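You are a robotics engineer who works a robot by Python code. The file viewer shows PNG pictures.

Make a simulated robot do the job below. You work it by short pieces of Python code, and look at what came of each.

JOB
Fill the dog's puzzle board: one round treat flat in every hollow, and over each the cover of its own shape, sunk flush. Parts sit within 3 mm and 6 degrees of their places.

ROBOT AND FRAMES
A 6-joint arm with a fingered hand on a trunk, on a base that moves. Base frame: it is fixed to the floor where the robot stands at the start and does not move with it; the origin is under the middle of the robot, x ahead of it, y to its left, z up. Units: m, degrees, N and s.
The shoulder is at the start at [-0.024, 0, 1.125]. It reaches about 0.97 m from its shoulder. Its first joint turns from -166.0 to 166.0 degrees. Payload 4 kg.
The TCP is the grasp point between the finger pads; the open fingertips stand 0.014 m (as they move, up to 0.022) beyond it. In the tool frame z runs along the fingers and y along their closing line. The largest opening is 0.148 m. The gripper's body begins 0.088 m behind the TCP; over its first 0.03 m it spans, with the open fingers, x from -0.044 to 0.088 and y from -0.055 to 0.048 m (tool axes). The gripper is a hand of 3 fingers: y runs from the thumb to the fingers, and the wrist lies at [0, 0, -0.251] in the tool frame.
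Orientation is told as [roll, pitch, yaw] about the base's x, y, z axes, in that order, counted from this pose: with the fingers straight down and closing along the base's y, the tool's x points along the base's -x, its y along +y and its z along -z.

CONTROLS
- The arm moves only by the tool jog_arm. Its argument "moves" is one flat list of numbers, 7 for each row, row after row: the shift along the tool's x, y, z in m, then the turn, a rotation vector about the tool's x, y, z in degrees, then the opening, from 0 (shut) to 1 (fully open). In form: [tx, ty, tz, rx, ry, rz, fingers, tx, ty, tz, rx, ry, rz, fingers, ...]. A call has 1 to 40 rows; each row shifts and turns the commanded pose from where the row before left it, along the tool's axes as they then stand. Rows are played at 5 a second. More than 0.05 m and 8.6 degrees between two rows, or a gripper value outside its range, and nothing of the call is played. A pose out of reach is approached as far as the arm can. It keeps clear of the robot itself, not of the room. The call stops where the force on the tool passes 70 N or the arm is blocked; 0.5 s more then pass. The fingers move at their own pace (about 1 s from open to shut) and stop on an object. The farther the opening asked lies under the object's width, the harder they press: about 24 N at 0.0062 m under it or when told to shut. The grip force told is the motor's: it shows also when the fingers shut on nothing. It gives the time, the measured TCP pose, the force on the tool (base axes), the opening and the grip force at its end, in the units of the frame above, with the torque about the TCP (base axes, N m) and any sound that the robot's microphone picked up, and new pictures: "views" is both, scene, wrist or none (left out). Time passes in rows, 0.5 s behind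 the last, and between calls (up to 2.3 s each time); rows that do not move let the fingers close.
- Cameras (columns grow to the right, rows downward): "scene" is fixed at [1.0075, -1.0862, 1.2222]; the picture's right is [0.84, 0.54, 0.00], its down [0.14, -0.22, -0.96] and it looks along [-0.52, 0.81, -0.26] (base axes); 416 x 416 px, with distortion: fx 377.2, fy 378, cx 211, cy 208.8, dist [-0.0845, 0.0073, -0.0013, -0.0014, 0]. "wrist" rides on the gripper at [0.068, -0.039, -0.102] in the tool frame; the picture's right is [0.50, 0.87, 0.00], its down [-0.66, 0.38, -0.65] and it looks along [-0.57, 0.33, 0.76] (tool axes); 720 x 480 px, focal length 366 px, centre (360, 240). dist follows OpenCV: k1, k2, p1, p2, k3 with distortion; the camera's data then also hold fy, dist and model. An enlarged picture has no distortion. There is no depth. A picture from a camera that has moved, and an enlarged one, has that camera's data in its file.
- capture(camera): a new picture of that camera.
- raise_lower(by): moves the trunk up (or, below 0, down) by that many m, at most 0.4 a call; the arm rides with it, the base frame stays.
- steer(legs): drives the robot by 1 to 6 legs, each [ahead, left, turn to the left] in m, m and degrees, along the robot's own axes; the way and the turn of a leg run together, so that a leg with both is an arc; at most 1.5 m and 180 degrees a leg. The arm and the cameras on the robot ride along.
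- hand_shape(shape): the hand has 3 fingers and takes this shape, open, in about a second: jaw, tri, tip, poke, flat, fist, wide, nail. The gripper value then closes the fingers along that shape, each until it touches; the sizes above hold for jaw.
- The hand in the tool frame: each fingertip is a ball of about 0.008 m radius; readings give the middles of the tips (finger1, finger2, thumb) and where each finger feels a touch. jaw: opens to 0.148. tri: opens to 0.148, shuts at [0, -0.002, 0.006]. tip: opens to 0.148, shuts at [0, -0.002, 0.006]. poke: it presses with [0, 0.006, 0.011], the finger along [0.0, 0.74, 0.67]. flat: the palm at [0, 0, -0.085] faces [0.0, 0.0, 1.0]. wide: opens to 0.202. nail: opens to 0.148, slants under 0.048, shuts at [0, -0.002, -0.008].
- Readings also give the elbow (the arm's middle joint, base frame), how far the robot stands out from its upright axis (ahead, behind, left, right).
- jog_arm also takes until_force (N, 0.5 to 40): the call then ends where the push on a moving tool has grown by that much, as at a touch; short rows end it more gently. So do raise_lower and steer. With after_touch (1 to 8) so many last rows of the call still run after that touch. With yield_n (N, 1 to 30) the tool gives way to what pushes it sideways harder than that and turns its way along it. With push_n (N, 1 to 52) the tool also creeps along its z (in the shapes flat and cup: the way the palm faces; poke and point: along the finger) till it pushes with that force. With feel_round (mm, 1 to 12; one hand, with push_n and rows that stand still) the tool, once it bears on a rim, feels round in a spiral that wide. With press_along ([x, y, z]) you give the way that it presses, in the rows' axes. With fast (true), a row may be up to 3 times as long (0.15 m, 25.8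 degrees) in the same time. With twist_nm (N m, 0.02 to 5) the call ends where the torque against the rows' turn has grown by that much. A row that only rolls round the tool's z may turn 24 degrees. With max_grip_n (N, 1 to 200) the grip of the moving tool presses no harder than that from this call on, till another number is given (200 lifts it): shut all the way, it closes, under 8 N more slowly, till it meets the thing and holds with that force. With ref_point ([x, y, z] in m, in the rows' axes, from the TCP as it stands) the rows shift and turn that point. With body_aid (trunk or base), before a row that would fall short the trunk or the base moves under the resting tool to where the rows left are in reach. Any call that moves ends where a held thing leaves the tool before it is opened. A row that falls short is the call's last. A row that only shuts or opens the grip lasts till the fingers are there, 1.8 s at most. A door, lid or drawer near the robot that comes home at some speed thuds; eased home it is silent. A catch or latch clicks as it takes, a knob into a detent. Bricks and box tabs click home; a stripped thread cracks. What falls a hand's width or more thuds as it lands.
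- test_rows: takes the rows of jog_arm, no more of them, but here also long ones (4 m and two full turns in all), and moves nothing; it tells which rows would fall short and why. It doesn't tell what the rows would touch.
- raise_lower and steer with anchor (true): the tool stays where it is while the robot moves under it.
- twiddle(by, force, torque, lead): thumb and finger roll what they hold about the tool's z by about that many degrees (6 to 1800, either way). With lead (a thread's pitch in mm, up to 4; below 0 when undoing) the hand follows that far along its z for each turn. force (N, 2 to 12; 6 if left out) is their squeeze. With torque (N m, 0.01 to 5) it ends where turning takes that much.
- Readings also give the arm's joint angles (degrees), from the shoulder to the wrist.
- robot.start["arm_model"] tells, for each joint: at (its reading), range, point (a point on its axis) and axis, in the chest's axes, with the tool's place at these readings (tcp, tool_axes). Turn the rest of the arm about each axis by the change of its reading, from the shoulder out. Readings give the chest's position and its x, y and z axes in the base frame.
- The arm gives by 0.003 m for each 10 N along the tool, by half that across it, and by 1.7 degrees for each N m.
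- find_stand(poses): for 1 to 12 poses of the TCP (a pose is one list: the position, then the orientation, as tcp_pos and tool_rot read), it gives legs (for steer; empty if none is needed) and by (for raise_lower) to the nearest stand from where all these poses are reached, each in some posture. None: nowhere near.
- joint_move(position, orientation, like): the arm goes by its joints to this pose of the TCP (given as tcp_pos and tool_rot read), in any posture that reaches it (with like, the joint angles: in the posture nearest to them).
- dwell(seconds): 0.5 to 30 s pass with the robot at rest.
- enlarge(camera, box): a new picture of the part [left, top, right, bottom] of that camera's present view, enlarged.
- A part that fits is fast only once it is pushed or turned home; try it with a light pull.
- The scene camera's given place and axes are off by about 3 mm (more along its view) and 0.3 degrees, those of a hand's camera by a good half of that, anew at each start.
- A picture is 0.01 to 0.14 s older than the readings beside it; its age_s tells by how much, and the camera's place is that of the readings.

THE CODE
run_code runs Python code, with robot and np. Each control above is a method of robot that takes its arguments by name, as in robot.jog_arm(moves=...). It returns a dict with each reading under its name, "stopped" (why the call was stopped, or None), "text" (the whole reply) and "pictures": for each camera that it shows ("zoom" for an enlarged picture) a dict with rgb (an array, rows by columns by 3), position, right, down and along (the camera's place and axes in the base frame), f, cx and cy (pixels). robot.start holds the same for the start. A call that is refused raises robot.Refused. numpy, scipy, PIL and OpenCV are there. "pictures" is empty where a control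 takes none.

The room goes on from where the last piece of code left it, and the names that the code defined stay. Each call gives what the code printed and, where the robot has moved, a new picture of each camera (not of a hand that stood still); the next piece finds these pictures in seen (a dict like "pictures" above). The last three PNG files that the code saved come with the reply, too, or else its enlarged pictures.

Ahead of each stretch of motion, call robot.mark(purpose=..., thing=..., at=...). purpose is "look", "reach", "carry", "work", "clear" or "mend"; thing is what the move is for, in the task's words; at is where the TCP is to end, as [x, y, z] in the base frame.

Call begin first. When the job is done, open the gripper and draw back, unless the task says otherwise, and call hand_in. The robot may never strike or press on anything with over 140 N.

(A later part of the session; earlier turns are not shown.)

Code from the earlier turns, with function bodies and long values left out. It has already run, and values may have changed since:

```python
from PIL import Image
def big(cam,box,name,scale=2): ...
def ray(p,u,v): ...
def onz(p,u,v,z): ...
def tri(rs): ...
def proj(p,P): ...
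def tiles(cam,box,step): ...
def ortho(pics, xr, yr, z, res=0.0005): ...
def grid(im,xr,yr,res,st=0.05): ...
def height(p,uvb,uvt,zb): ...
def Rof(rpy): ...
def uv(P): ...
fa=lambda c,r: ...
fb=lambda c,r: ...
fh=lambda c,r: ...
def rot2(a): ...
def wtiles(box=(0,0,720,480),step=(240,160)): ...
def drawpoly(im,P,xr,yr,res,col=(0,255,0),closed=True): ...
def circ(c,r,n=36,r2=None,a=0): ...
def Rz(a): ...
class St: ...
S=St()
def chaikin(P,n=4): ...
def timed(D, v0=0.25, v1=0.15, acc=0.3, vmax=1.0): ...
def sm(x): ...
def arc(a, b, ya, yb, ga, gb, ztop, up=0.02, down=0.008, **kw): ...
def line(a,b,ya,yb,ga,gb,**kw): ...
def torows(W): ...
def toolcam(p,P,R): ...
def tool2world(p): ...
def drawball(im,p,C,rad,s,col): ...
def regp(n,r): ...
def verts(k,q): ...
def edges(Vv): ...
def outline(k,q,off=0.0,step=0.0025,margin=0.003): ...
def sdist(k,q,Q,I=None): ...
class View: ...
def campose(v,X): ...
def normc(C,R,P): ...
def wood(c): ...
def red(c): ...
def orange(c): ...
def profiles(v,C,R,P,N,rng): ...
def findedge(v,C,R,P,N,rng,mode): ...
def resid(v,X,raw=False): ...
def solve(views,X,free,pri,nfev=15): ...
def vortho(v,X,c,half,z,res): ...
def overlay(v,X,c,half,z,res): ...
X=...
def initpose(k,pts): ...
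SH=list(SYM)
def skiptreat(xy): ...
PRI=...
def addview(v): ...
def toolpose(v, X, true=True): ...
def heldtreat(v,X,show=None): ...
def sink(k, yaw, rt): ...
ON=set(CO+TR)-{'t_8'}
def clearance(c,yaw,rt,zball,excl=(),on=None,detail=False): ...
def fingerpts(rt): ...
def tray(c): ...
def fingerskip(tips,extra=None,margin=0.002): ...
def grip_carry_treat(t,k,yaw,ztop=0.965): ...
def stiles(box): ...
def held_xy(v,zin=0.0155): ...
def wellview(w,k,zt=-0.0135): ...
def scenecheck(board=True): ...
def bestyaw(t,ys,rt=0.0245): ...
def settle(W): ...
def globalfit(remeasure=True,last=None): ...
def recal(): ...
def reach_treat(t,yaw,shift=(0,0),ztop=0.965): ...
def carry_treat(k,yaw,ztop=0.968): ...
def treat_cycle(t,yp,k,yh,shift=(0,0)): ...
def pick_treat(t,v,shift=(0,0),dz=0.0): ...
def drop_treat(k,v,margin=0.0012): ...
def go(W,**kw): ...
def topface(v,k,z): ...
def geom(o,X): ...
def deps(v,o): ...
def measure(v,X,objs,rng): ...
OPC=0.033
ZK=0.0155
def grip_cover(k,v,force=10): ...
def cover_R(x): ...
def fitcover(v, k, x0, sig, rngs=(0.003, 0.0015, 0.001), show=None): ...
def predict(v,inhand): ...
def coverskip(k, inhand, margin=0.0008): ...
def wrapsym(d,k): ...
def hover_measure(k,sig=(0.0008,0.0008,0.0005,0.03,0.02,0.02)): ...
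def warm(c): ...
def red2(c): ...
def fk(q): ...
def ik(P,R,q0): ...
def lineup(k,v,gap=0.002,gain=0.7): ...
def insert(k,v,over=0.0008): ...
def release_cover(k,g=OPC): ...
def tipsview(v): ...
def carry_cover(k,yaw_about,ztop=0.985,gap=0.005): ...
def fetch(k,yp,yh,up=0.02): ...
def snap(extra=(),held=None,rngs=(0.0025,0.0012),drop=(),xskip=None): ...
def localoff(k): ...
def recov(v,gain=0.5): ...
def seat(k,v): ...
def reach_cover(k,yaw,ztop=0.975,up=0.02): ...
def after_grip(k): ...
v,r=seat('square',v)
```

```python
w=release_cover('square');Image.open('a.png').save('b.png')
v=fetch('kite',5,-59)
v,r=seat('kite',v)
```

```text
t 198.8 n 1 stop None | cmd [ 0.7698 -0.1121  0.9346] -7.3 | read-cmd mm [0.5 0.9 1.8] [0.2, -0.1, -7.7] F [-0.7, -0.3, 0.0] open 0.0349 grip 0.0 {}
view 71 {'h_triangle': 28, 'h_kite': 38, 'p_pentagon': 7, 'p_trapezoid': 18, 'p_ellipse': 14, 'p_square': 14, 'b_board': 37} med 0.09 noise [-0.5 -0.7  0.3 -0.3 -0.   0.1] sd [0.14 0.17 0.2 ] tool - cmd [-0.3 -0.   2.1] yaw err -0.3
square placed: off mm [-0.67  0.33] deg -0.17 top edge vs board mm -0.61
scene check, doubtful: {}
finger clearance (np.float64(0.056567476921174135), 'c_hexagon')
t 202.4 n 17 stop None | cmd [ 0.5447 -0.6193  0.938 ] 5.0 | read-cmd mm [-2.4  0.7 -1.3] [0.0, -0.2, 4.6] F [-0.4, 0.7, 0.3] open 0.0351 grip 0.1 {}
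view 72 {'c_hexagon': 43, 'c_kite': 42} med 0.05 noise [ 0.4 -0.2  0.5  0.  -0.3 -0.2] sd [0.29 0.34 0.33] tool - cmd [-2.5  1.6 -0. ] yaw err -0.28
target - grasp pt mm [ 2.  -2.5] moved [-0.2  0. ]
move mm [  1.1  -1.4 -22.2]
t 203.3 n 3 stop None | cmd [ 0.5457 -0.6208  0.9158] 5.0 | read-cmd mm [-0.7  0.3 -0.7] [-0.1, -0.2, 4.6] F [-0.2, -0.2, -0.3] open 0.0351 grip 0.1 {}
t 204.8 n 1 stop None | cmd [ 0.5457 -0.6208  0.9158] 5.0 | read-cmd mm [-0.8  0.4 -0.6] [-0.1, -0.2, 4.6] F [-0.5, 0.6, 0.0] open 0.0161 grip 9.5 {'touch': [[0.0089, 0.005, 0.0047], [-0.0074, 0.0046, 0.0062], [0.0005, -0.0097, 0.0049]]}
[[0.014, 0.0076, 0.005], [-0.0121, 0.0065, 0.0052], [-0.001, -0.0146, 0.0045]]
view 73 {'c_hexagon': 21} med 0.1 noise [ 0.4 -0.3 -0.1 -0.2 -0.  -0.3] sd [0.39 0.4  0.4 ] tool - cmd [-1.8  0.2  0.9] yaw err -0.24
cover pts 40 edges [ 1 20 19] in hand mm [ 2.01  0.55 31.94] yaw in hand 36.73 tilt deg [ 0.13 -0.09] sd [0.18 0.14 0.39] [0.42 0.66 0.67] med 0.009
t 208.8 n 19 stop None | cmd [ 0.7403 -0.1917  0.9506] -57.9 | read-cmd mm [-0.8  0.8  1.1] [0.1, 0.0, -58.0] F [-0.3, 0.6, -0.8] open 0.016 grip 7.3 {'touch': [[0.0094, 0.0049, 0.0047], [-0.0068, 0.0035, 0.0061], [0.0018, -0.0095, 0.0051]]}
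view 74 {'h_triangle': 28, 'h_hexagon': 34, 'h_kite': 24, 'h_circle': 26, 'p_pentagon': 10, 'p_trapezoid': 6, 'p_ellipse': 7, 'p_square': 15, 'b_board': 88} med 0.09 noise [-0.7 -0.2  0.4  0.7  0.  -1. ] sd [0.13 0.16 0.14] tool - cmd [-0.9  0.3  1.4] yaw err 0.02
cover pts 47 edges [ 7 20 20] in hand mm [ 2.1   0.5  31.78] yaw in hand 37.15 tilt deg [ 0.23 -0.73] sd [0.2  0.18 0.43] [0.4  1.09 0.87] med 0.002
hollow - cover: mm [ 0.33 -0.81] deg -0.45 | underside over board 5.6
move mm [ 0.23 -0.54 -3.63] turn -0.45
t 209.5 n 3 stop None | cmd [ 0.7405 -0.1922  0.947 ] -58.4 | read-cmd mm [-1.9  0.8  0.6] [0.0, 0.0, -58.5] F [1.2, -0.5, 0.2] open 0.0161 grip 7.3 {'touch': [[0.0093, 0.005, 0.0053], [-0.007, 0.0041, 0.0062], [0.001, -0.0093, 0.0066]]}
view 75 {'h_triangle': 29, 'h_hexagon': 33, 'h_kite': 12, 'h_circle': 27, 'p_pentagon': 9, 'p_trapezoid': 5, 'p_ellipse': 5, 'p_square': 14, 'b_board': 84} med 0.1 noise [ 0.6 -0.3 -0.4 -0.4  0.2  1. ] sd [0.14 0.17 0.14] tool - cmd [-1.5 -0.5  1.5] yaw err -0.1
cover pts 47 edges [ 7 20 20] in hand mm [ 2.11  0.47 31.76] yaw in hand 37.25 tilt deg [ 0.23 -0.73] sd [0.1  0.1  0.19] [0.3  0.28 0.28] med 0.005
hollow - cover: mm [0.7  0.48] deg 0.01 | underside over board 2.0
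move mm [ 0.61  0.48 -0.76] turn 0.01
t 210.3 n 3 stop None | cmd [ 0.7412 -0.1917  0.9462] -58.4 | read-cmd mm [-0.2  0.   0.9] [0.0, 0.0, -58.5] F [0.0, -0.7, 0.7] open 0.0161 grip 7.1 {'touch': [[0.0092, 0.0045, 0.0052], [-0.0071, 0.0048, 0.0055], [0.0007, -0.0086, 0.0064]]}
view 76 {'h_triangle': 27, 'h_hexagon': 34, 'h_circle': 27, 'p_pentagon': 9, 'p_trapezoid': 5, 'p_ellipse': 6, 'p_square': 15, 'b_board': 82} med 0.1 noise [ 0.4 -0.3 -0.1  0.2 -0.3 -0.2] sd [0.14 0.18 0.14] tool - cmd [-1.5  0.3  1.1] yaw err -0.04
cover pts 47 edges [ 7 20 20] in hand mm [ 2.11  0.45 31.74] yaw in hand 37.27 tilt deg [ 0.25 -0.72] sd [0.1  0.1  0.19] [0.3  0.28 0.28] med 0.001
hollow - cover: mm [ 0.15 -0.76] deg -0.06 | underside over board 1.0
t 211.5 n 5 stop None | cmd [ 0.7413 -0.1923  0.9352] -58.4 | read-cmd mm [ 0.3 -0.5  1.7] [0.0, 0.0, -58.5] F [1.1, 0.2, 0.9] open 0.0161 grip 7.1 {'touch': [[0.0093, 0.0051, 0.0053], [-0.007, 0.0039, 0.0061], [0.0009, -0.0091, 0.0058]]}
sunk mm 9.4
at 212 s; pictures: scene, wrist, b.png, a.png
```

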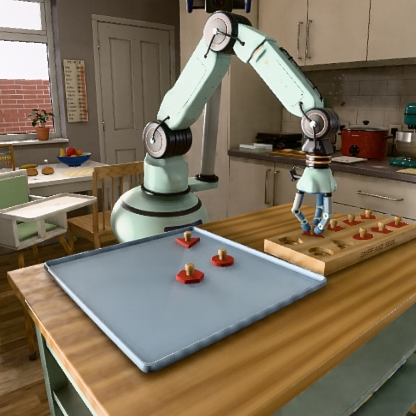

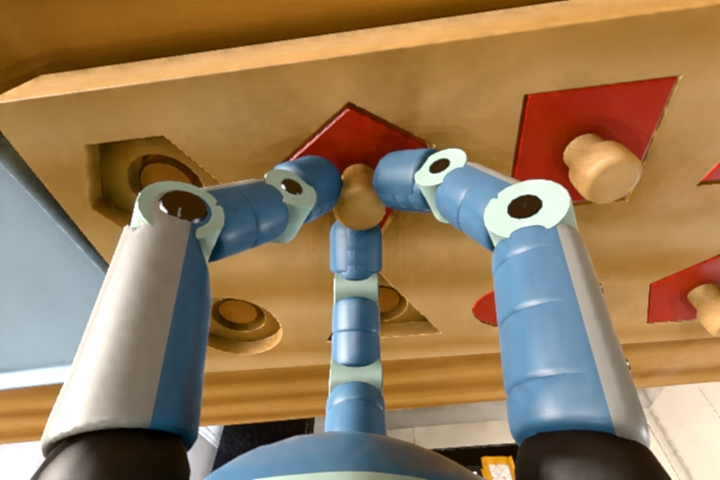

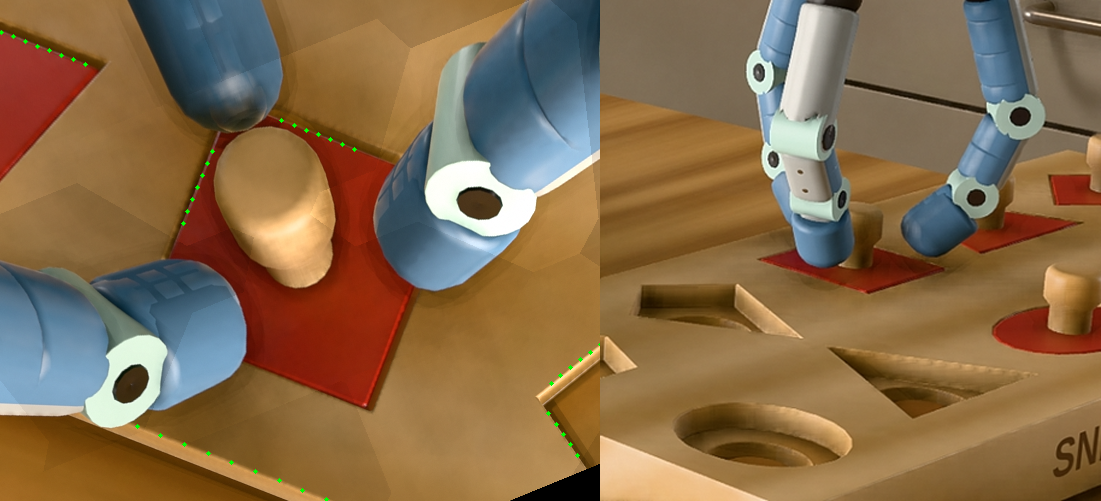

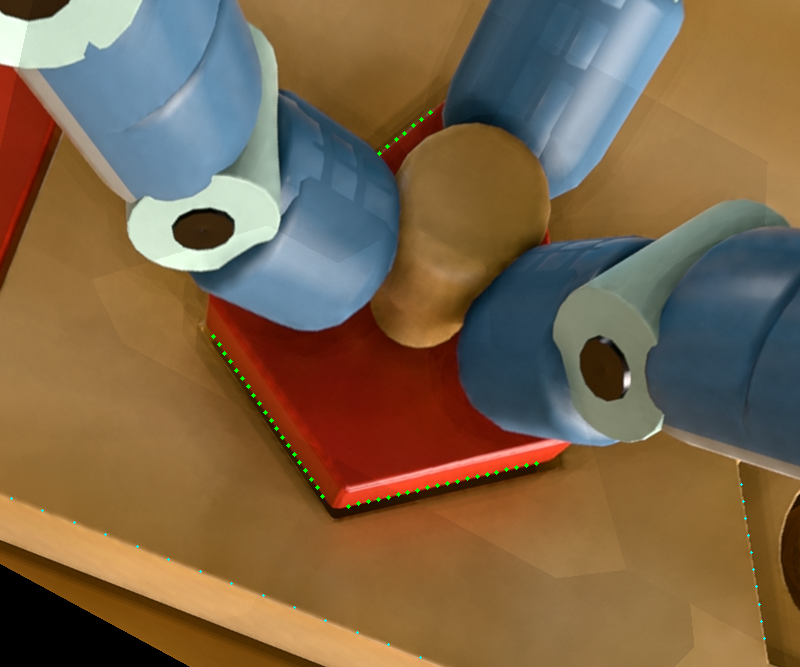

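```python
w=release_cover('kite');Image.open('a.png').save('b.png')
S.off=np.array([-0.0009,-0.0002,0.001])
v=fetch('triangle',-25,-55)
v,r=seat('triangle',v)
```

```text
t 212.5 n 1 stop None | cmd [ 0.7413 -0.1923  0.9352] -58.4 | read-cmd mm [-0.2 -0.4  1.3] [0.0, 0.0, -58.5] F [0.5, 0.7, 0.1] open 0.0355 grip 0.0 {}
view 77 {'h_triangle': 31, 'h_hexagon': 21, 'h_circle': 38, 'p_pentagon': 5, 'p_ellipse': 10, 'p_kite': 10, 'p_square': 11, 'b_board': 79} med 0.07 noise [ 0.4 -0.1 -0.4 -0.1  0.1 -0. ] sd [0.14 0.17 0.14] tool - cmd [-1.  -0.6  1.2] yaw err 0.01
kite placed: off mm [-0.03 -0.63] deg -0.44 top edge vs board mm -0.44
scene check, doubtful: {}
finger clearance (np.float64(0.050270305236614965), 'wall')
t 215.2 n 12 stop None | cmd [ 0.4674 -0.352   0.938 ] -25.0 | read-cmd mm [-2.2 -1.4  0.2] [0.3, 0.2, -25.1] F [-0.1, -0.3, 0.0] open 0.036 grip 0.0 {}
view 78 {'h_hexagon': 51, 'c_hexagon': 12, 'c_circle': 52, 'c_triangle': 38, 'b_board': 14} med 0.08 noise [-0.3 -0.2 -0.5  0.4  0.4 -0.5] sd [0.21 0.26 0.24] tool - cmd [-1.  -0.4  0.4] yaw err 0.02
target - grasp pt mm [ 0.4 -0.4] moved [0.1 0. ]
move mm [  0.3  -0.5 -22.4]
t 216.2 n 3 stop None | cmd [ 0.4678 -0.3525  0.9156] -25.0 | read-cmd mm [-1.9 -1.1 -0.6] [0.2, 0.2, -25.1] F [0.0, 0.1, 0.7] open 0.036 grip 0.1 {}
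t 217.6 n 1 stop None | cmd [ 0.4678 -0.3525  0.9156] -25.0 | read-cmd mm [-1.9 -1.1 -0.4] [0.2, 0.2, -25.1] F [-0.2, 0.9, -0.5] open 0.0146 grip 9.5 {'touch': [[0.0093, 0.0055, 0.0058], [-0.0062, 0.0042, 0.0067], [0.0009, -0.0092, 0.0065]]}
[[0.0128, 0.0081, 0.0056], [-0.0119, 0.0076, 0.0048], [0.0, -0.0141, 0.0063]]
view 79 {'h_hexagon': 22, 'c_hexagon': 21, 'c_circle': 22, 'b_board': 11} med 0.1 noise [ 0.2 -0.4  0.3  0.4 -0.3 -0.7] sd [0.23 0.27 0.25] tool - cmd [-1.4 -0.2  1. ] yaw err -0.02
cover pts 42 edges [21  0 21] in hand mm [ 1.21 -0.19 31.87] yaw in hand -146.82 tilt deg [ 0.01 -0.05] sd [0.18 0.13 0.4 ] [0.35 0.69 0.67] med 0.005
t 221.2 n 17 stop None | cmd [ 0.8249 -0.2236  0.9506] -54.5 | read-cmd mm [-1.  -0.5  0.5] [0.1, 0.1, -54.5] F [-0.6, 1.1, -0.6] open 0.014 grip 9.5 {'touch': [[0.009, 0.0054, 0.0054], [-0.0073, 0.0048, 0.0065], [0.0009, -0.0092, 0.0055]]}
view 80 {'h_triangle': 14, 'h_circle': 37, 'p_pentagon': 4, 'p_ellipse': 17, 'p_kite': 4, 'b_board': 22} med 0.13 noise [ 0.9  0.3  0.4  0.4 -0.9 -1.3] sd [0.19 0.18 0.15] tool - cmd [-1.6 -0.9  1.4] yaw err -0.09
cover pts 51 edges [21  9 21] in hand mm [ 1.28  0.05 31.65] yaw in hand 214.13 tilt deg [-0.3  -0.32] sd [0.2  0.16 0.38] [0.36 0.71 0.81] med 0.008
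hollow - cover: mm [0.53 0.41] deg -0.87 | underside over board 5.6
move mm [ 0.29  0.16 -3.66] turn -0.87
t 222.0 n 3 stop None | cmd [ 0.8252 -0.2234  0.9469] -55.4 | read-cmd mm [-0.9 -0.1  1.2] [0.2, 0.2, -55.5] F [0.3, 0.3, -0.2] open 0.014 grip 10.0 {'touch': [[0.0095, 0.0055, 0.0056], [-0.0073, 0.005, 0.0059], [0.001, -0.0093, 0.006]]}
view 81 {'h_triangle': 14, 'h_circle': 37, 'p_ellipse': 17, 'p_kite': 4, 'b_board': 22} med 0.16 noise [-0.3 -0.3  0.5 -0.8  0.1 -0.2] sd [0.19 0.18 0.15] tool - cmd [-1.2 -0.8  1.3] yaw err -0.1
cover pts 50 edges [21  9 20] in hand mm [ 1.28  0.05 31.62] yaw in hand 214.14 tilt deg [-0.23 -0.33] sd [0.12 0.11 0.17] [0.27 0.27 0.27] med 0.005
hollow - cover: mm [-0.21  0.06] deg 0.02 | underside over board 1.9
t 223.5 n 5 stop None | cmd [ 0.825  -0.2234  0.9349] -55.4 | read-cmd mm [-2.5 -1.1  2.3] [0.2, 0.2, -55.5] F [-0.7, -0.3, 1.1] open 0.0141 grip 9.6 {'touch': [[0.0094, 0.0055, 0.0062], [-0.0071, 0.0041, 0.006], [0.001, -0.0097, 0.0053]]}
sunk mm 9.5
at 224 s; pictures: scene, wrist, b.png, a.png
```

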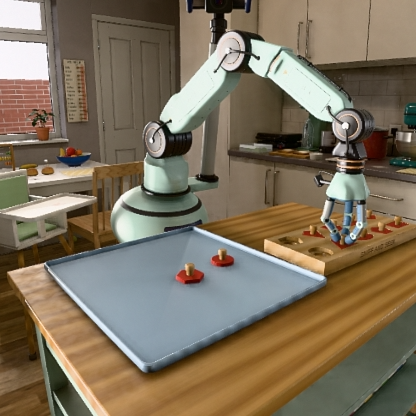

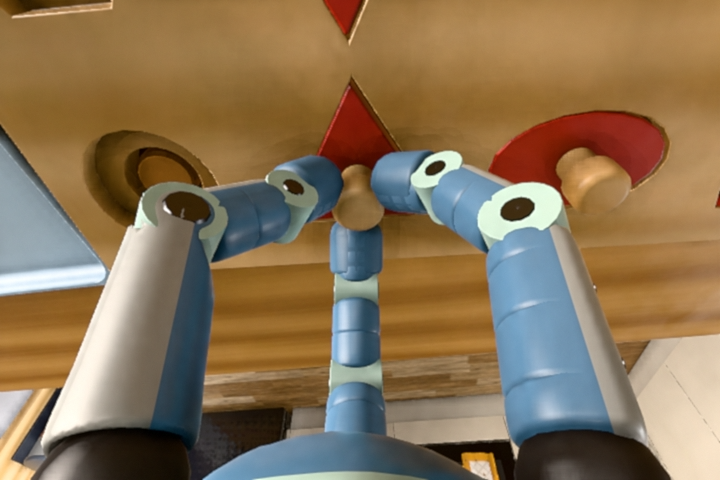

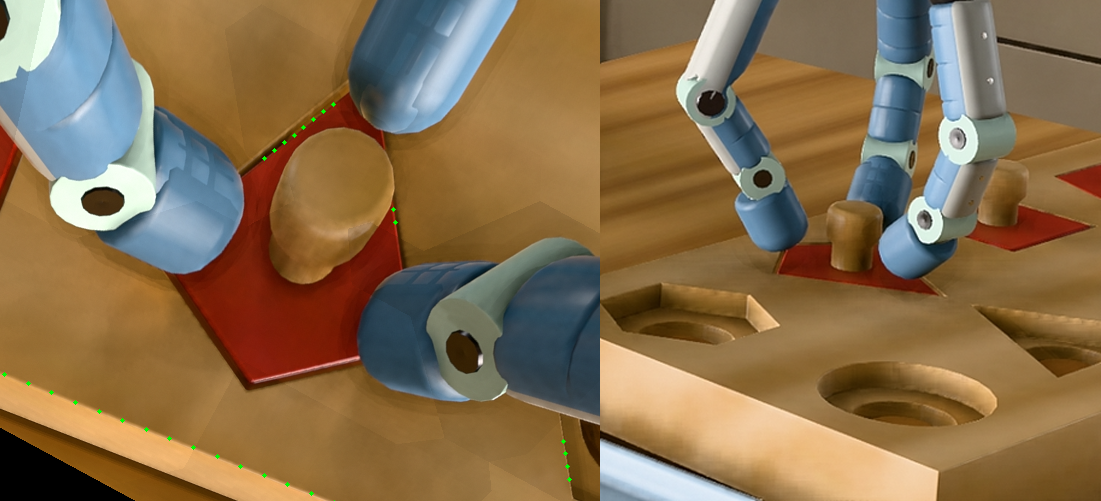

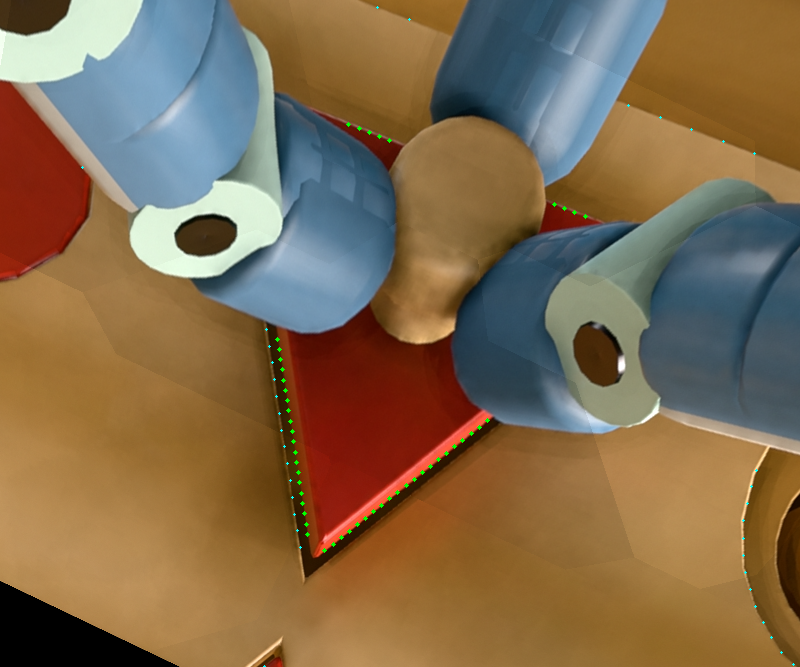

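```python
w=release_cover('triangle');Image.open('a.png').save('b.png')
v=fetch('circle',-52,-42)
v,r=seat('circle',v)
```

```text
t 224.5 n 1 stop None | cmd [ 0.825  -0.2234  0.9349] -55.4 | read-cmd mm [-2.4 -1.2  1.8] [0.2, 0.2, -55.5] F [-0.6, 0.6, -0.3] open 0.0328 grip 0.1 {}
view 82 {'h_circle': 26, 'p_triangle': 13, 'p_ellipse': 15, 'p_kite': 6, 'b_board': 28} med 0.09 noise [-0.4 -0.   0.7 -0.  -0.3 -0.5] sd [0.18 0.19 0.15] tool - cmd [-1.3 -2.2  1.8] yaw err -0.04
triangle placed: off mm [ 0.08 -0.03] deg 0.08 top edge vs board mm -0.48
scene check, doubtful: {}
finger clearance (np.float64(0.04833605931035829), 'c_hexagon')
t 226.9 n 11 stop None | cmd [ 0.6044 -0.4076  0.938 ] -52.0 | read-cmd mm [-3.2  2.6  2.1] [0.1, -0.1, -52.3] F [0.3, 0.9, 0.2] open 0.0328 grip 0.1 {}
view 83 {'h_hexagon': 20, 'p_triangle': 9, 'c_hexagon': 22, 'c_circle': 40, 'b_board': 7} med 0.1 noise [-0.1  0.2  0.   0.1  0.1 -0.1] sd [0.2  0.26 0.18] tool - cmd [-2.6  1.9  3.1] yaw err -0.23
target - grasp pt mm [ 1.5 -2.6] moved [-0.   0.1]
move mm [  0.7  -1.5 -23.8]
t 227.8 n 3 stop None | cmd [ 0.6051 -0.4091  0.9142] -52.0 | read-cmd mm [-0.9  0.9  1.2] [0.1, -0.2, -52.4] F [-0.4, 0.8, -0.6] open 0.0328 grip 0.0 {}
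t 229.3 n 1 stop None | cmd [ 0.6051 -0.4091  0.9142] -52.0 | read-cmd mm [-1.1  1.   1.5] [0.1, -0.2, -52.4] F [0.9, -0.3, -0.4] open 0.0152 grip 9.4 {'touch': [[0.0066, 0.0048, 0.0062], [-0.0094, 0.0051, 0.0059], [-0.0006, -0.0085, 0.0063]]}
[[0.0116, 0.0072, 0.0048], [-0.0132, 0.0085, 0.0045], [0.0001, -0.0144, 0.0053]]
view 84 {'h_hexagon': 19, 'h_circle': 28, 'c_hexagon': 23, 'b_board': 13} med 0.13 noise [ 0.  -0.1  0.6 -0.2  0.1  0. ] sd [0.18 0.23 0.15] tool - cmd [-0.9  0.6  1.6] yaw err -0.26
cover pts 43 edges [43] in hand mm [-0.45  0.68 30.89] yaw in hand 52.26 tilt deg [0.14 0.31] sd [0.18 0.14 0.33] [1.72 0.59 0.54] med 0.094
t 232.2 n 13 stop None | cmd [ 0.7928 -0.301   0.9496] -42.0 | read-cmd mm [-1.6 -1.6  0.4] [0.1, -0.1, -42.1] F [0.6, -0.4, -0.2] open 0.0152 grip 10.1 {'touch': [[0.0076, 0.0048, 0.0062], [-0.0085, 0.0046, 0.0062], [0.0001, -0.0086, 0.0061]]}
view 85 {'h_circle': 18, 'p_triangle': 18, 'p_ellipse': 8, 'p_kite': 11, 'b_board': 36} med 0.14 noise [-0.5 -0.6  1.2 -0.  -0.2  0.4] sd [0.2  0.2  0.23] tool - cmd [-2.3 -0.3  2. ] yaw err 0.09
cover pts 55 edges [55] in hand mm [-0.35  0.56 30.65] yaw in hand 52.26 tilt deg [0.61 0.62] sd [0.21 0.11 0.36] [1.72 0.61 0.59] med 0.052
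hollow - cover: mm [ 1.47 -0.02] deg 0.0 | underside over board 6.2
move mm [ 0.99 -0.06 -4.07] turn 0.0
t 233.0 n 3 stop None | cmd [ 0.7938 -0.3011  0.9455] -42.0 | read-cmd mm [-1.3  0.7  1.7] [0.1, -0.1, -42.1] F [0.6, 0.1, 0.1] open 0.0152 grip 9.8 {'touch': [[0.007, 0.0049, 0.0059], [-0.0092, 0.0049, 0.006], [-0.0005, -0.0079, 0.006]]}
view 86 {'h_circle': 13, 'p_triangle': 18, 'p_ellipse': 7, 'p_kite': 11, 'b_board': 35} med 0.11 noise [ 0.5  1.   0.6  0.6 -0.6  0.4] sd [0.2  0.2  0.21] tool - cmd [-2.3  0.6  2.6] yaw err 0.04
cover pts 55 edges [55] in hand mm [-0.4   0.6  30.62] yaw in hand 52.26 tilt deg [0.56 0.73] sd [0.11 0.09 0.17] [0.57 0.27 0.25] med 0.051
hollow - cover: mm [ 0.48 -0.86] deg 0.0 | underside over board 2.8
move mm [ 0.34 -0.78 -1.47] turn 0.0
t 233.8 n 3 stop None | cmd [ 0.7941 -0.3019  0.944 ] -42.0 | read-cmd mm [-2.5 -0.2  0.1] [0.1, -0.1, -42.1] F [-0.7, 0.3, -0.6] open 0.0152 grip 10.0 {'touch': [[0.0071, 0.0047, 0.0062], [-0.0093, 0.0047, 0.0067], [-0.0001, -0.0078, 0.006]]}
view 87 {'h_circle': 9, 'p_triangle': 19, 'p_ellipse': 7, 'p_kite': 11, 'b_board': 34} med 0.18 noise [-0.8  0.1  1.2  0.4 -0.2  0.3] sd [0.26 0.2  0.23] tool - cmd [-2.6  0.1  1.6] yaw err 0.07
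cover pts 55 edges [55] in hand mm [-0.39  0.59 30.6 ] yaw in hand 52.27 tilt deg [0.56 0.77] sd [0.11 0.1  0.17] [0.57 0.27 0.25] med 0.05
hollow - cover: mm [0.39 0.45] deg 0.0 | underside over board 0.4
t 235.1 n 5 stop None | cmd [ 0.7944 -0.3016  0.9336] -42.0 | read-cmd mm [-2.2  1.   1.6] [0.1, -0.1, -42.1] F [-0.5, -0.2, 0.3] open 0.0152 grip 9.9 {'touch': [[0.0069, 0.0049, 0.0054], [-0.0094, 0.0051, 0.0069], [0.0002, -0.0082, 0.006]]}
sunk mm 10.0
at 235 s; pictures: scene, wrist, b.png, a.png
```

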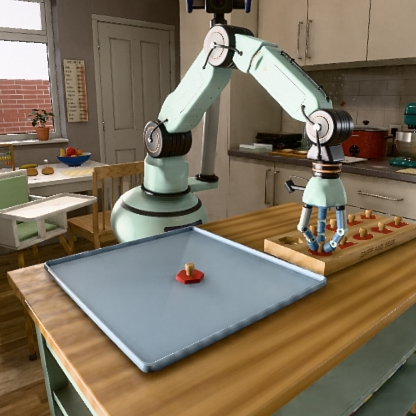

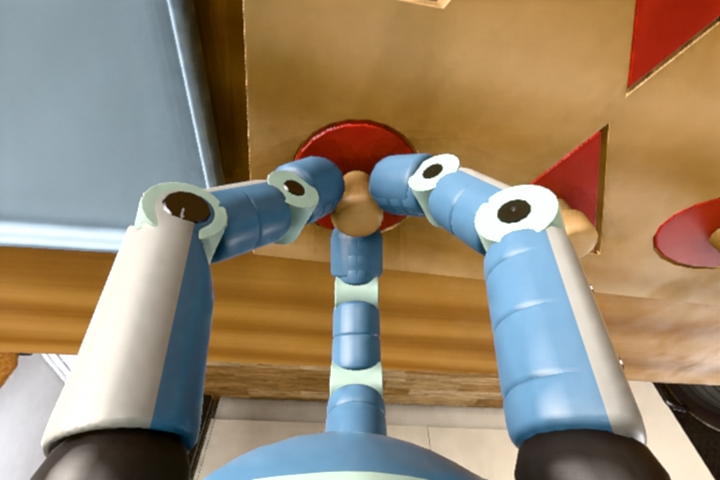

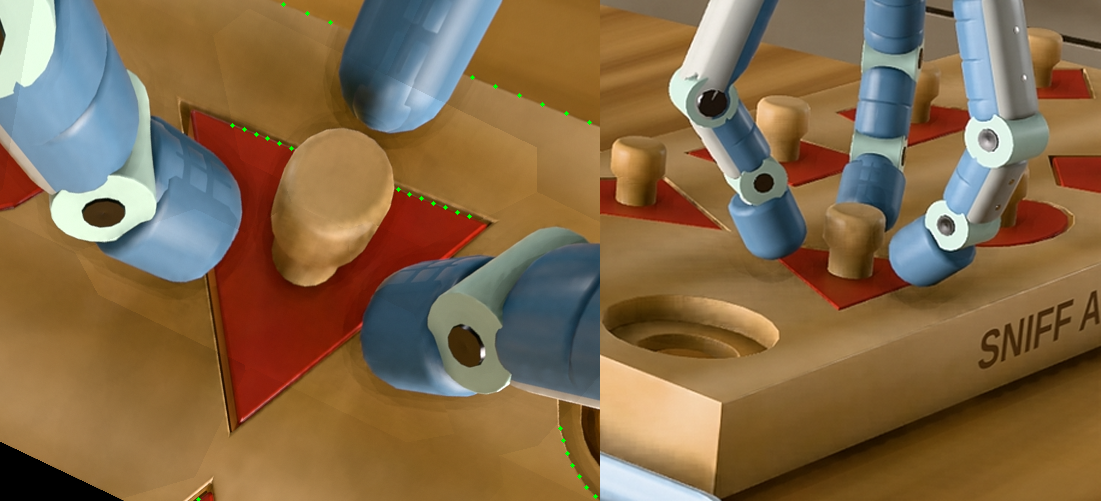

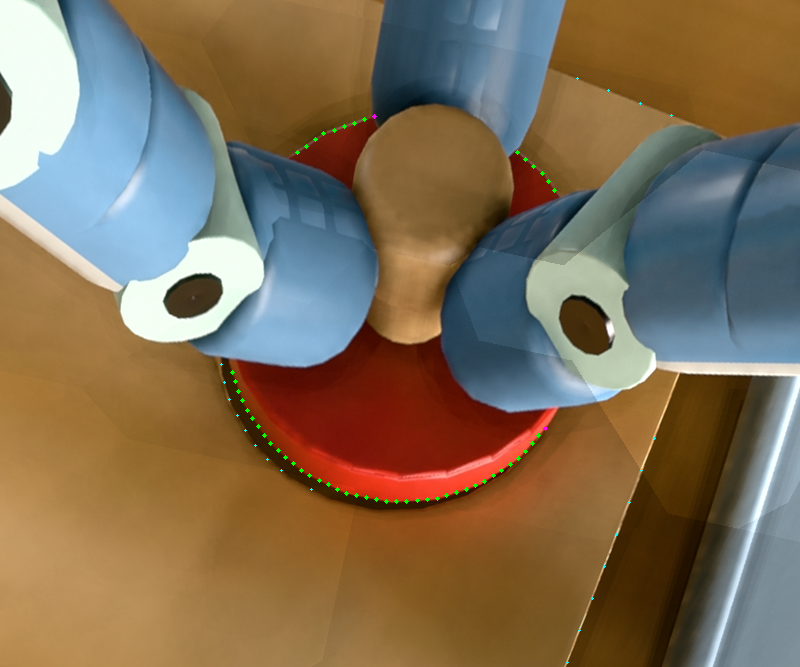

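```python
w=release_cover('circle');Image.open('a.png').save('b.png')
S.off=np.array([-0.0015,0.0,0.0013])
v=fetch('hexagon',-44,-21)
v,r=seat('hexagon',v)
```

```text
t 236.1 n 1 stop None | cmd [ 0.7944 -0.3016  0.9336] -42.0 | read-cmd mm [-1.9  1.1  1.2] [0.1, -0.1, -42.1] F [0.3, -0.4, 0.1] open 0.0336 grip 0.0 {}
view 88 {'p_triangle': 10, 'p_circle': 14, 'p_kite': 10, 'b_board': 34} med 0.11 noise [ 0.4  0.3  0.7  0.1 -0.7  0.2] sd [0.34 0.23 0.31] tool - cmd [-1.8  0.2  2. ] yaw err 0.03
circle placed: off mm [ 0.35 -0.09] deg -0.0 top edge vs board mm -0.42
scene check, doubtful: {}
finger clearance (np.float64(0.1420735124766439), 'wall')
t 238.8 n 12 stop None | cmd [ 0.5912 -0.5137  0.938 ] -44.0 | read-cmd mm [-2.6  0.3  0.8] [0.1, 0.1, -44.1] F [0.4, -0.3, 0.5] open 0.0336 grip 0.0 {}
view 89 {'c_hexagon': 37} med 0.03 noise [-0.4 -0.1 -0.3 -0.   0.2 -0. ] sd [0.52 0.52 0.37] tool - cmd [-1.6  1.2  2. ] yaw err 0.04
target - grasp pt mm [ 1.2 -1.6] moved [1.2 0.2]
move mm [  1.2  -1.  -23.4]
t 239.8 n 3 stop None | cmd [ 0.5923 -0.5147  0.9146] -44.0 | read-cmd mm [-1.   0.   1.7] [0.1, 0.1, -44.1] F [1.2, 0.1, 0.0] open 0.0336 grip 0.1 {}
t 241.2 n 1 stop None | cmd [ 0.5923 -0.5147  0.9146] -44.0 | read-cmd mm [-0.9 -0.1  1.7] [0.1, 0.1, -44.1] F [0.0, 0.8, 0.1] open 0.0146 grip 9.7 {'touch': [[0.008, 0.0048, 0.0064], [-0.0098, 0.0057, 0.0063], [0.0002, -0.0082, 0.0059]]}
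[[0.0129, 0.0068, 0.0055], [-0.0148, 0.0081, 0.0049], [0.0005, -0.014, 0.0057]]
view 90 {} med None noise [0. 0. 0. 0. 0. 0.] sd [0.6 0.6 0.6] tool - cmd [-1.   0.4  0.8] yaw err 0.01
cover pts 39 edges [ 2  1  2  0 17 17] in hand mm [-0.39  0.74 30.78] yaw in hand -91.03 tilt deg [0.05 0.37] sd [0.18 0.15 0.35] [0.49 0.66 0.57] med 0.005
t 244.1 n 14 stop None | cmd [ 0.7097 -0.269   0.9492] -20.2 | read-cmd mm [-1.6 -0.3  0.4] [0.0, -0.1, -20.4] F [0.3, 0.4, 0.0] open 0.0156 grip 7.1 {'touch': [[0.0072, 0.0056, 0.0059], [-0.0088, 0.0041, 0.0058], [-0.0006, -0.0087, 0.0061]]}
view 91 {'h_hexagon': 20, 'p_triangle': 5, 'p_circle': 14, 'p_trapezoid': 26, 'p_ellipse': 9, 'p_kite': 4, 'p_square': 7, 'b_board': 85} med 0.1 noise [ 0.1  0.1 -0.6 -0.1 -0.  -0.7] sd [0.13 0.18 0.24] tool - cmd [-1.6 -0.4  1.6] yaw err -0.16
cover pts 51 edges [ 2  6  9  0 17 17] in hand mm [-0.56  0.72 30.86] yaw in hand -92.18 tilt deg [0.25 0.65] sd [0.23 0.11 0.38] [0.49 0.54 0.61] med 0.004
hollow - cover: mm [-0.1   0.48] deg 1.31 | underside over board 5.3
move mm [-0.14  0.33 -3.34] turn 1.31
t 244.9 n 3 stop None | cmd [ 0.7095 -0.2686  0.9458] -18.9 | read-cmd mm [-1.2  0.7  1.6] [-0.1, -0.2, -19.1] F [-0.5, 0.5, 0.1] open 0.0156 grip 7.3 {'touch': [[0.0072, 0.0052, 0.0054], [-0.0091, 0.005, 0.0063], [-0.0001, -0.0087, 0.0059]]}
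view 92 {'h_hexagon': 20, 'p_triangle': 6, 'p_circle': 13, 'p_trapezoid': 22, 'p_ellipse': 9, 'p_kite': 5, 'p_square': 7, 'b_board': 86} med 0.08 noise [-0.   0.9  0.8  0.8 -0.9 -0.6] sd [0.13 0.17 0.23] tool - cmd [-0.7  0.4  2.1] yaw err -0.09
cover pts 51 edges [ 2  6  9  0 17 17] in hand mm [-0.55  0.72 30.88] yaw in hand -92.22 tilt deg [0.19 0.59] sd [0.11 0.1  0.17] [0.36 0.25 0.25] med 0.002
hollow - cover: mm [-0.93 -0.69] deg -0.04 | underside over board 2.3
move mm [-0.85 -0.65 -1.04] turn -0.04
t 245.5 n 3 stop None | cmd [ 0.7087 -0.2693  0.9448] -18.9 | read-cmd mm [-0.8  1.3  0.7] [-0.1, -0.1, -19.1] F [0.4, -0.3, -1.0] open 0.0156 grip 7.6 {'touch': [[0.0076, 0.005, 0.0059], [-0.0087, 0.0045, 0.006], [-0.0005, -0.0085, 0.0057]]}
view 93 {'h_hexagon': 17, 'p_circle': 13, 'p_trapezoid': 22, 'p_ellipse': 8, 'p_kite': 5, 'p_square': 7, 'b_board': 85} med 0.07 noise [ 0.2 -0.3 -1.2  0.   0.4 -1. ] sd [0.14 0.17 0.23] tool - cmd [-0.7  0.4  1.9] yaw err -0.12
cover pts 51 edges [ 2  6  9  0 17 17] in hand mm [-0.55  0.74 30.89] yaw in hand -92.22 tilt deg [0.2  0.56] sd [0.11 0.1  0.17] [0.36 0.25 0.25] med 0.003
hollow - cover: mm [-0.11 -0.05] deg -0.0 | underside over board 1.1
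t 247.0 n 5 stop None | cmd [ 0.7086 -0.2693  0.9336] -18.9 | read-cmd mm [-1.4 -1.   2.1] [-0.1, -0.2, -19.1] F [0.7, 1.1, 3.3] open 0.0157 grip 9.7 {'touch': [[0.0072, 0.0049, 0.0062], [-0.0085, 0.0052, 0.005], [0.0002, -0.0082, 0.0064]]}
sunk mm 9.6
at 247 s; pictures: scene, wrist, b.png, a.png
```

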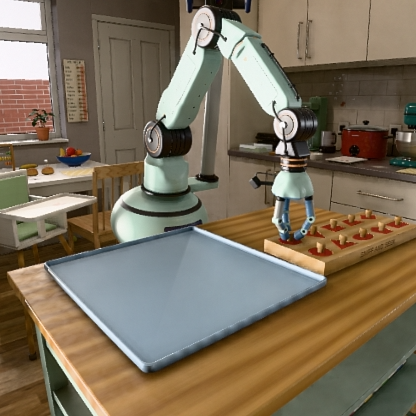

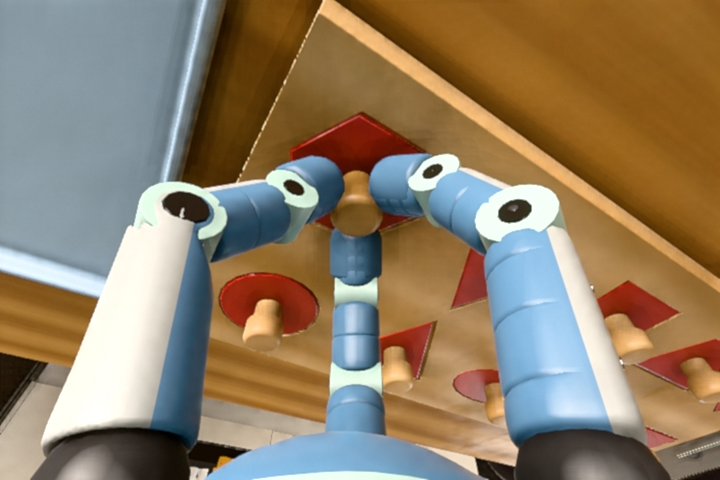

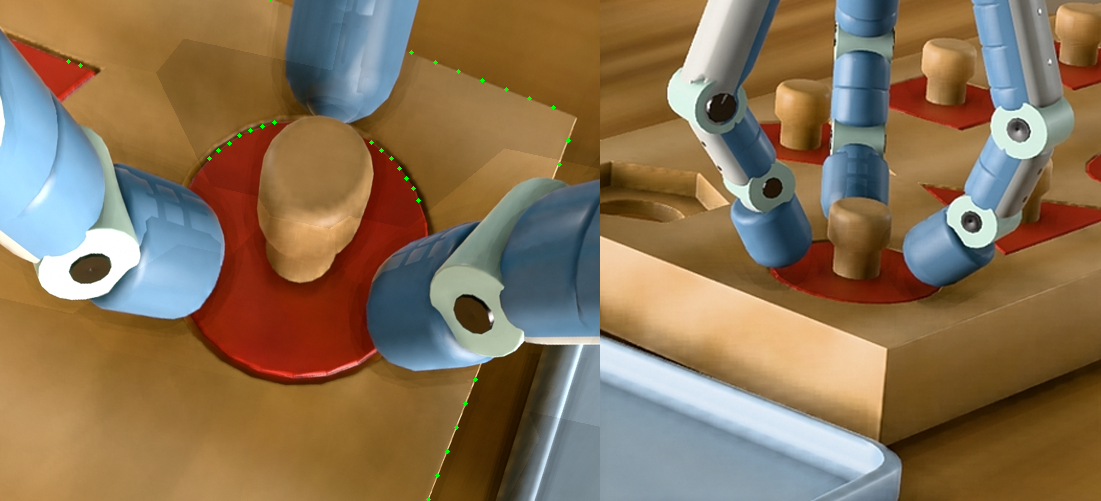

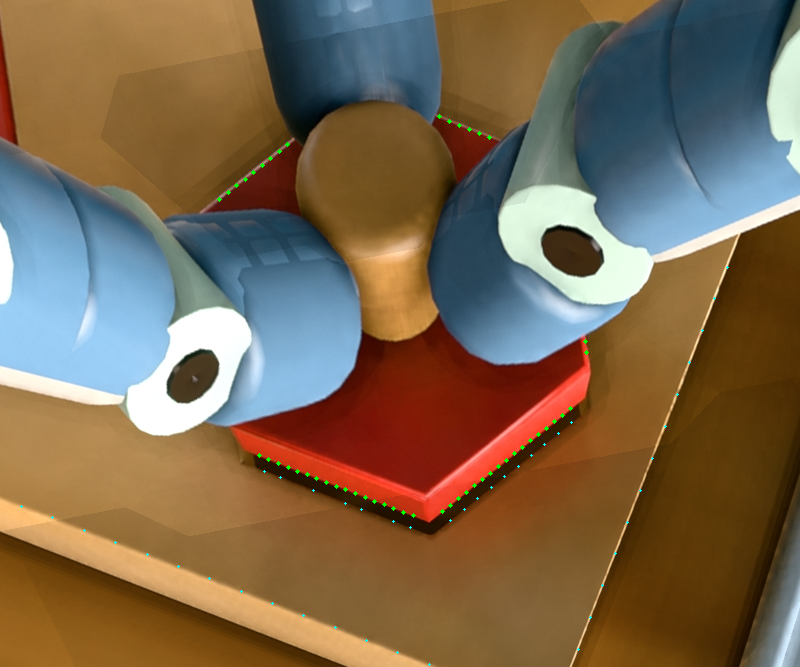

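```python
w=release_cover('hexagon')
end=np.array([0.63,-0.20,1.12]);a=S.p.copy()
robot.mark(purpose='clear',thing='puzzle board',at=[float(x) for x in end])
t=np.linspace(0,1,200)[:,None];A1=a+[0,0,0.03]
P=np.vstack([a+(A1-a)*t,(1-t)**2*A1+2*t*(1-t)*np.r_[a[:2],1.06]+t**2*end])
W=timed(np.c_[P,np.full(len(P),S.yaw),S.g+(0.148-S.g)*sm((P[:,2]-0.985)/0.08)])
W=np.vstack([W,W[-1],W[-1]])
r=go(W);print(r['opening'])
vf=snap()
vs=View(stiles([256,200,416,285]),'scene','fin')
# covers' place and height from both cameras together
PS=['p_'+k for k in SH];vf.objs=PS+['b_board'];vs.objs=PS+['b_board']
pri=dict(PRI)
for k in SH: pri['p_'+k]=(np.r_[X['h_'+k],-0.0005],np.array([0.003,0.003,0.1,0.003]))
for rng in (0.002,0.0012):
    for u in (vf,vs): measure(u,X,u.objs,rng)
    sd=solve([vf,vs],X,PS+['v_'+vf.name],pri)
for k in SH:
    d=X['p_'+k][:3]-X['h_'+k];print('%-9s'%k,'off mm',np.round(1000*d[:2],1),'deg',round(np.degrees(d[2]),1),'top edge mm',round(1000*X['p_'+k][3],1),'sd',np.round(sd['p_'+k][[0,1,3]],1))
Image.fromarray(vortho(vf,X,X['b_board'],(0.18,0.25),X['zb'][0],0.0004)[0]).save('a.png')
z1=big('scene',[268,205,353,290],'b.png',2.2);z2=big('scene',[331,190,416,275],'c.png',2.2)
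```

```text
t 248.0 n 1 stop None | cmd [ 0.7086 -0.2693  0.9336] -18.9 | read-cmd mm [-1.3 -0.9  0.9] [-0.1, -0.1, -19.1] F [0.3, 0.5, 0.1] open 0.0346 grip 0.0 {}
view 94 {'p_circle': 26, 'p_hexagon': 13, 'p_trapezoid': 7, 'p_ellipse': 4, 'p_kite': 9, 'b_board': 56} med 0.07 noise [ 0.6  0.4 -0.6  0.7 -0.1 -0.6] sd [0.17 0.23 0.22] tool - cmd [-0.8 -0.3  1.7] yaw err -0.1
hexagon placed: off mm [-0.16 -0.8 ] deg 0.46 top edge vs board mm -0.56
t 250.1 n 10 stop None | cmd [ 0.63 -0.2   1.12] -18.9 | read-cmd mm [-0.5  1.8 -1.8] [-0.1, -0.2, -19.1] F [-0.2, -0.3, -0.7] open 0.1468 grip 0.0 {}
0.1468
view 95 {'p_triangle': 16, 'p_circle': 26, 'p_hexagon': 30, 'p_pentagon': 15, 'p_trapezoid': 32, 'p_ellipse': 26, 'p_kite': 36, 'p_square': 33, 'b_board': 95} med 0.1 noise [ 0.4 -0.9  0.1  0.1 -0.9 -1.2] sd [0.25 0.3  0.28] tool - cmd [-0.6  2.7 -0.6] yaw err -0.07
rect      off mm [ 0.3 -0.5] deg 0.4 top edge mm -0.4 sd [0.4 0.6 0.3]
square    off mm [-1.1  0.5] deg -0.0 top edge mm -0.3 sd [0.3 0.3 0.2]
triangle  off mm [ 0.1 -0.1] deg 0.1 top edge mm -0.6 sd [1.7 2.4 0.8]
pentagon  off mm [-0.6 -0.7] deg 0.8 top edge mm 0.1 sd [0.9 0.9 0.6]
hexagon   off mm [-0.3 -0.8] deg 0.2 top edge mm -0.4 sd [0.2 0.2 0.2]
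rhombus   off mm [-0.2 -0.4] deg 0.3 top edge mm -1.0 sd [0.5 0.6 0.9]
kite      off mm [-0.1 -0.5] deg -0.4 top edge mm -0.4 sd [0.2 0.2 0.3]
trapezoid off mm [-1.  -0.5] deg 0.0 top edge mm -0.3 sd [0.4 0.4 0.3]
circle    off mm [ 0.3 -0.1] deg -0.0 top edge mm -0.4 sd [0.2 0.2 0.2]
ellipse   off mm [-1.  -0.6] deg -0.5 top edge mm -0.4 sd [0.3 0.3 0.2]
at 250 s; pictures: scene, wrist, a.png, b.png, c.png
```

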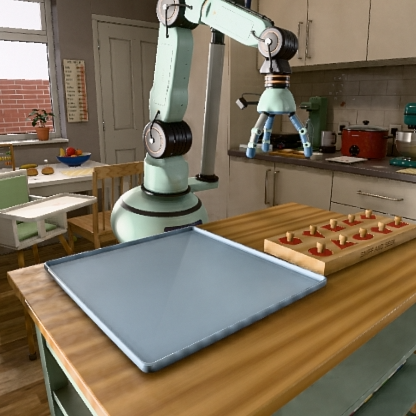

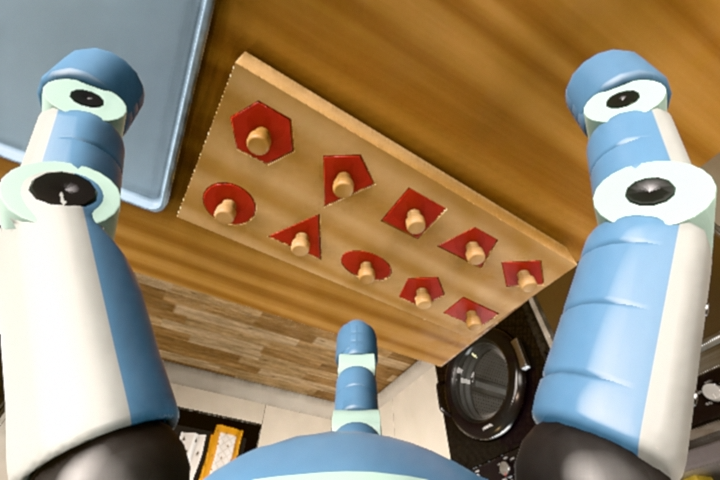

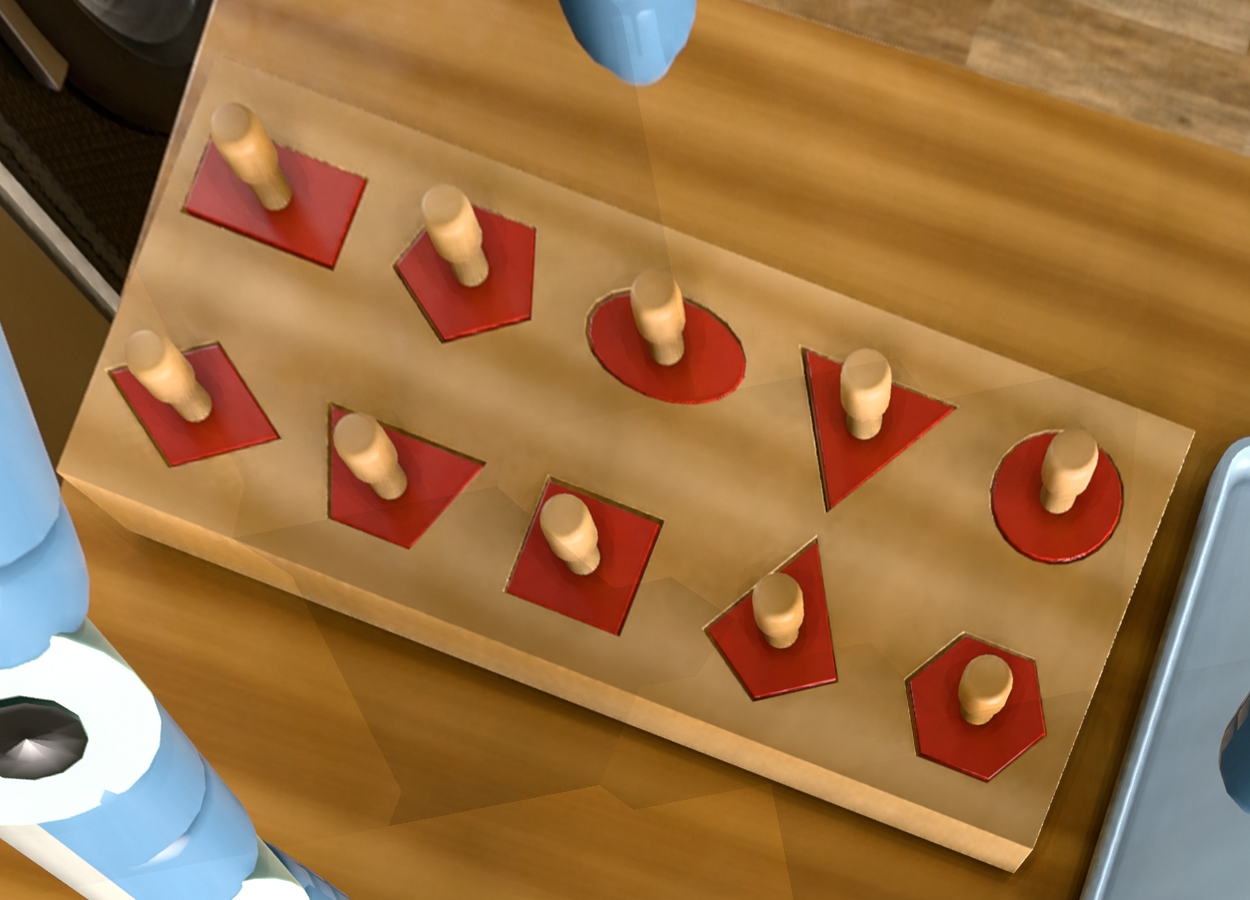

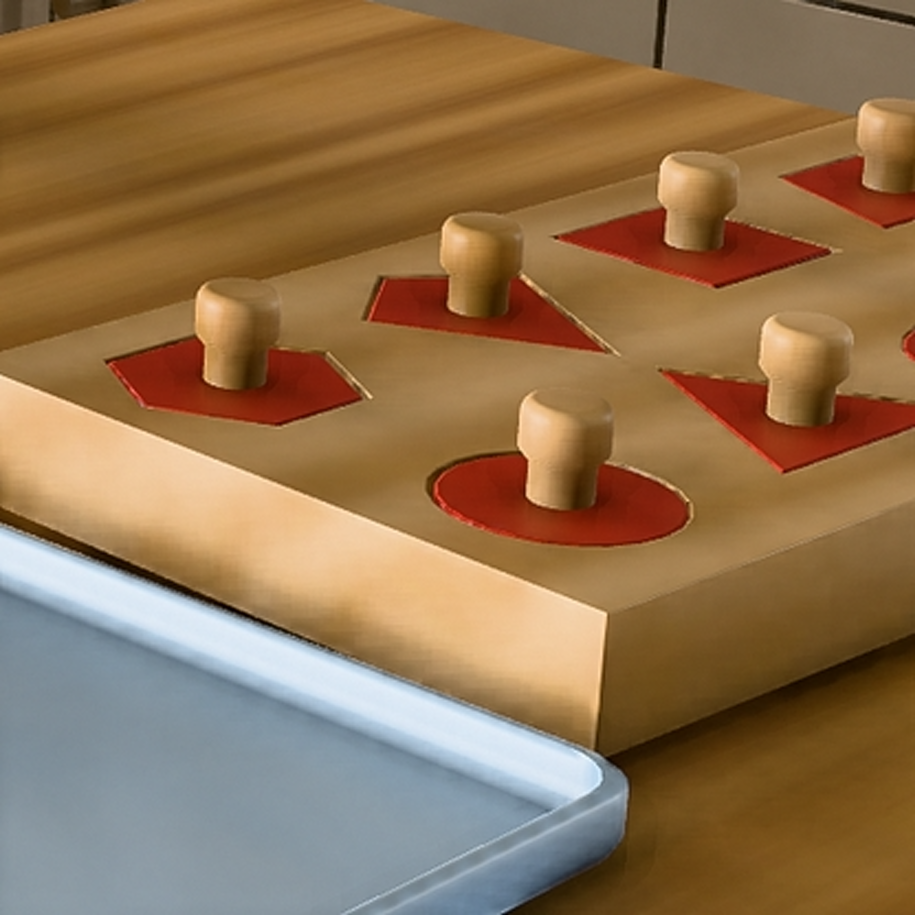

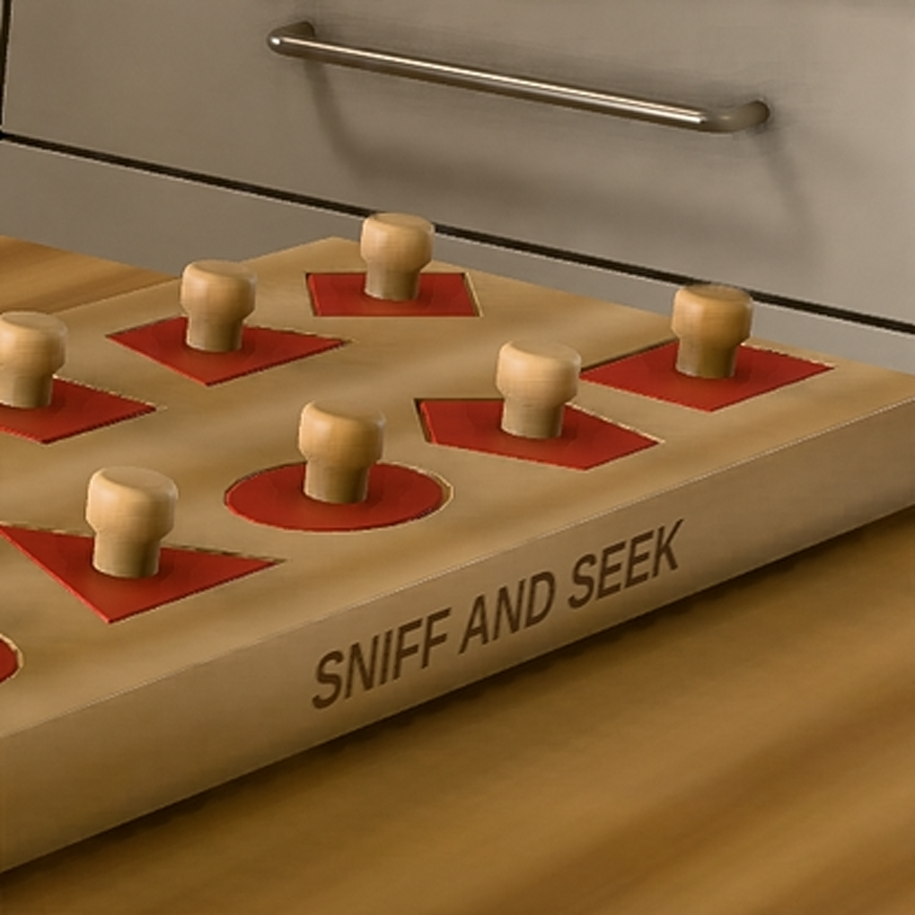

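Request:
hand_in()

```text
Handed in.
```

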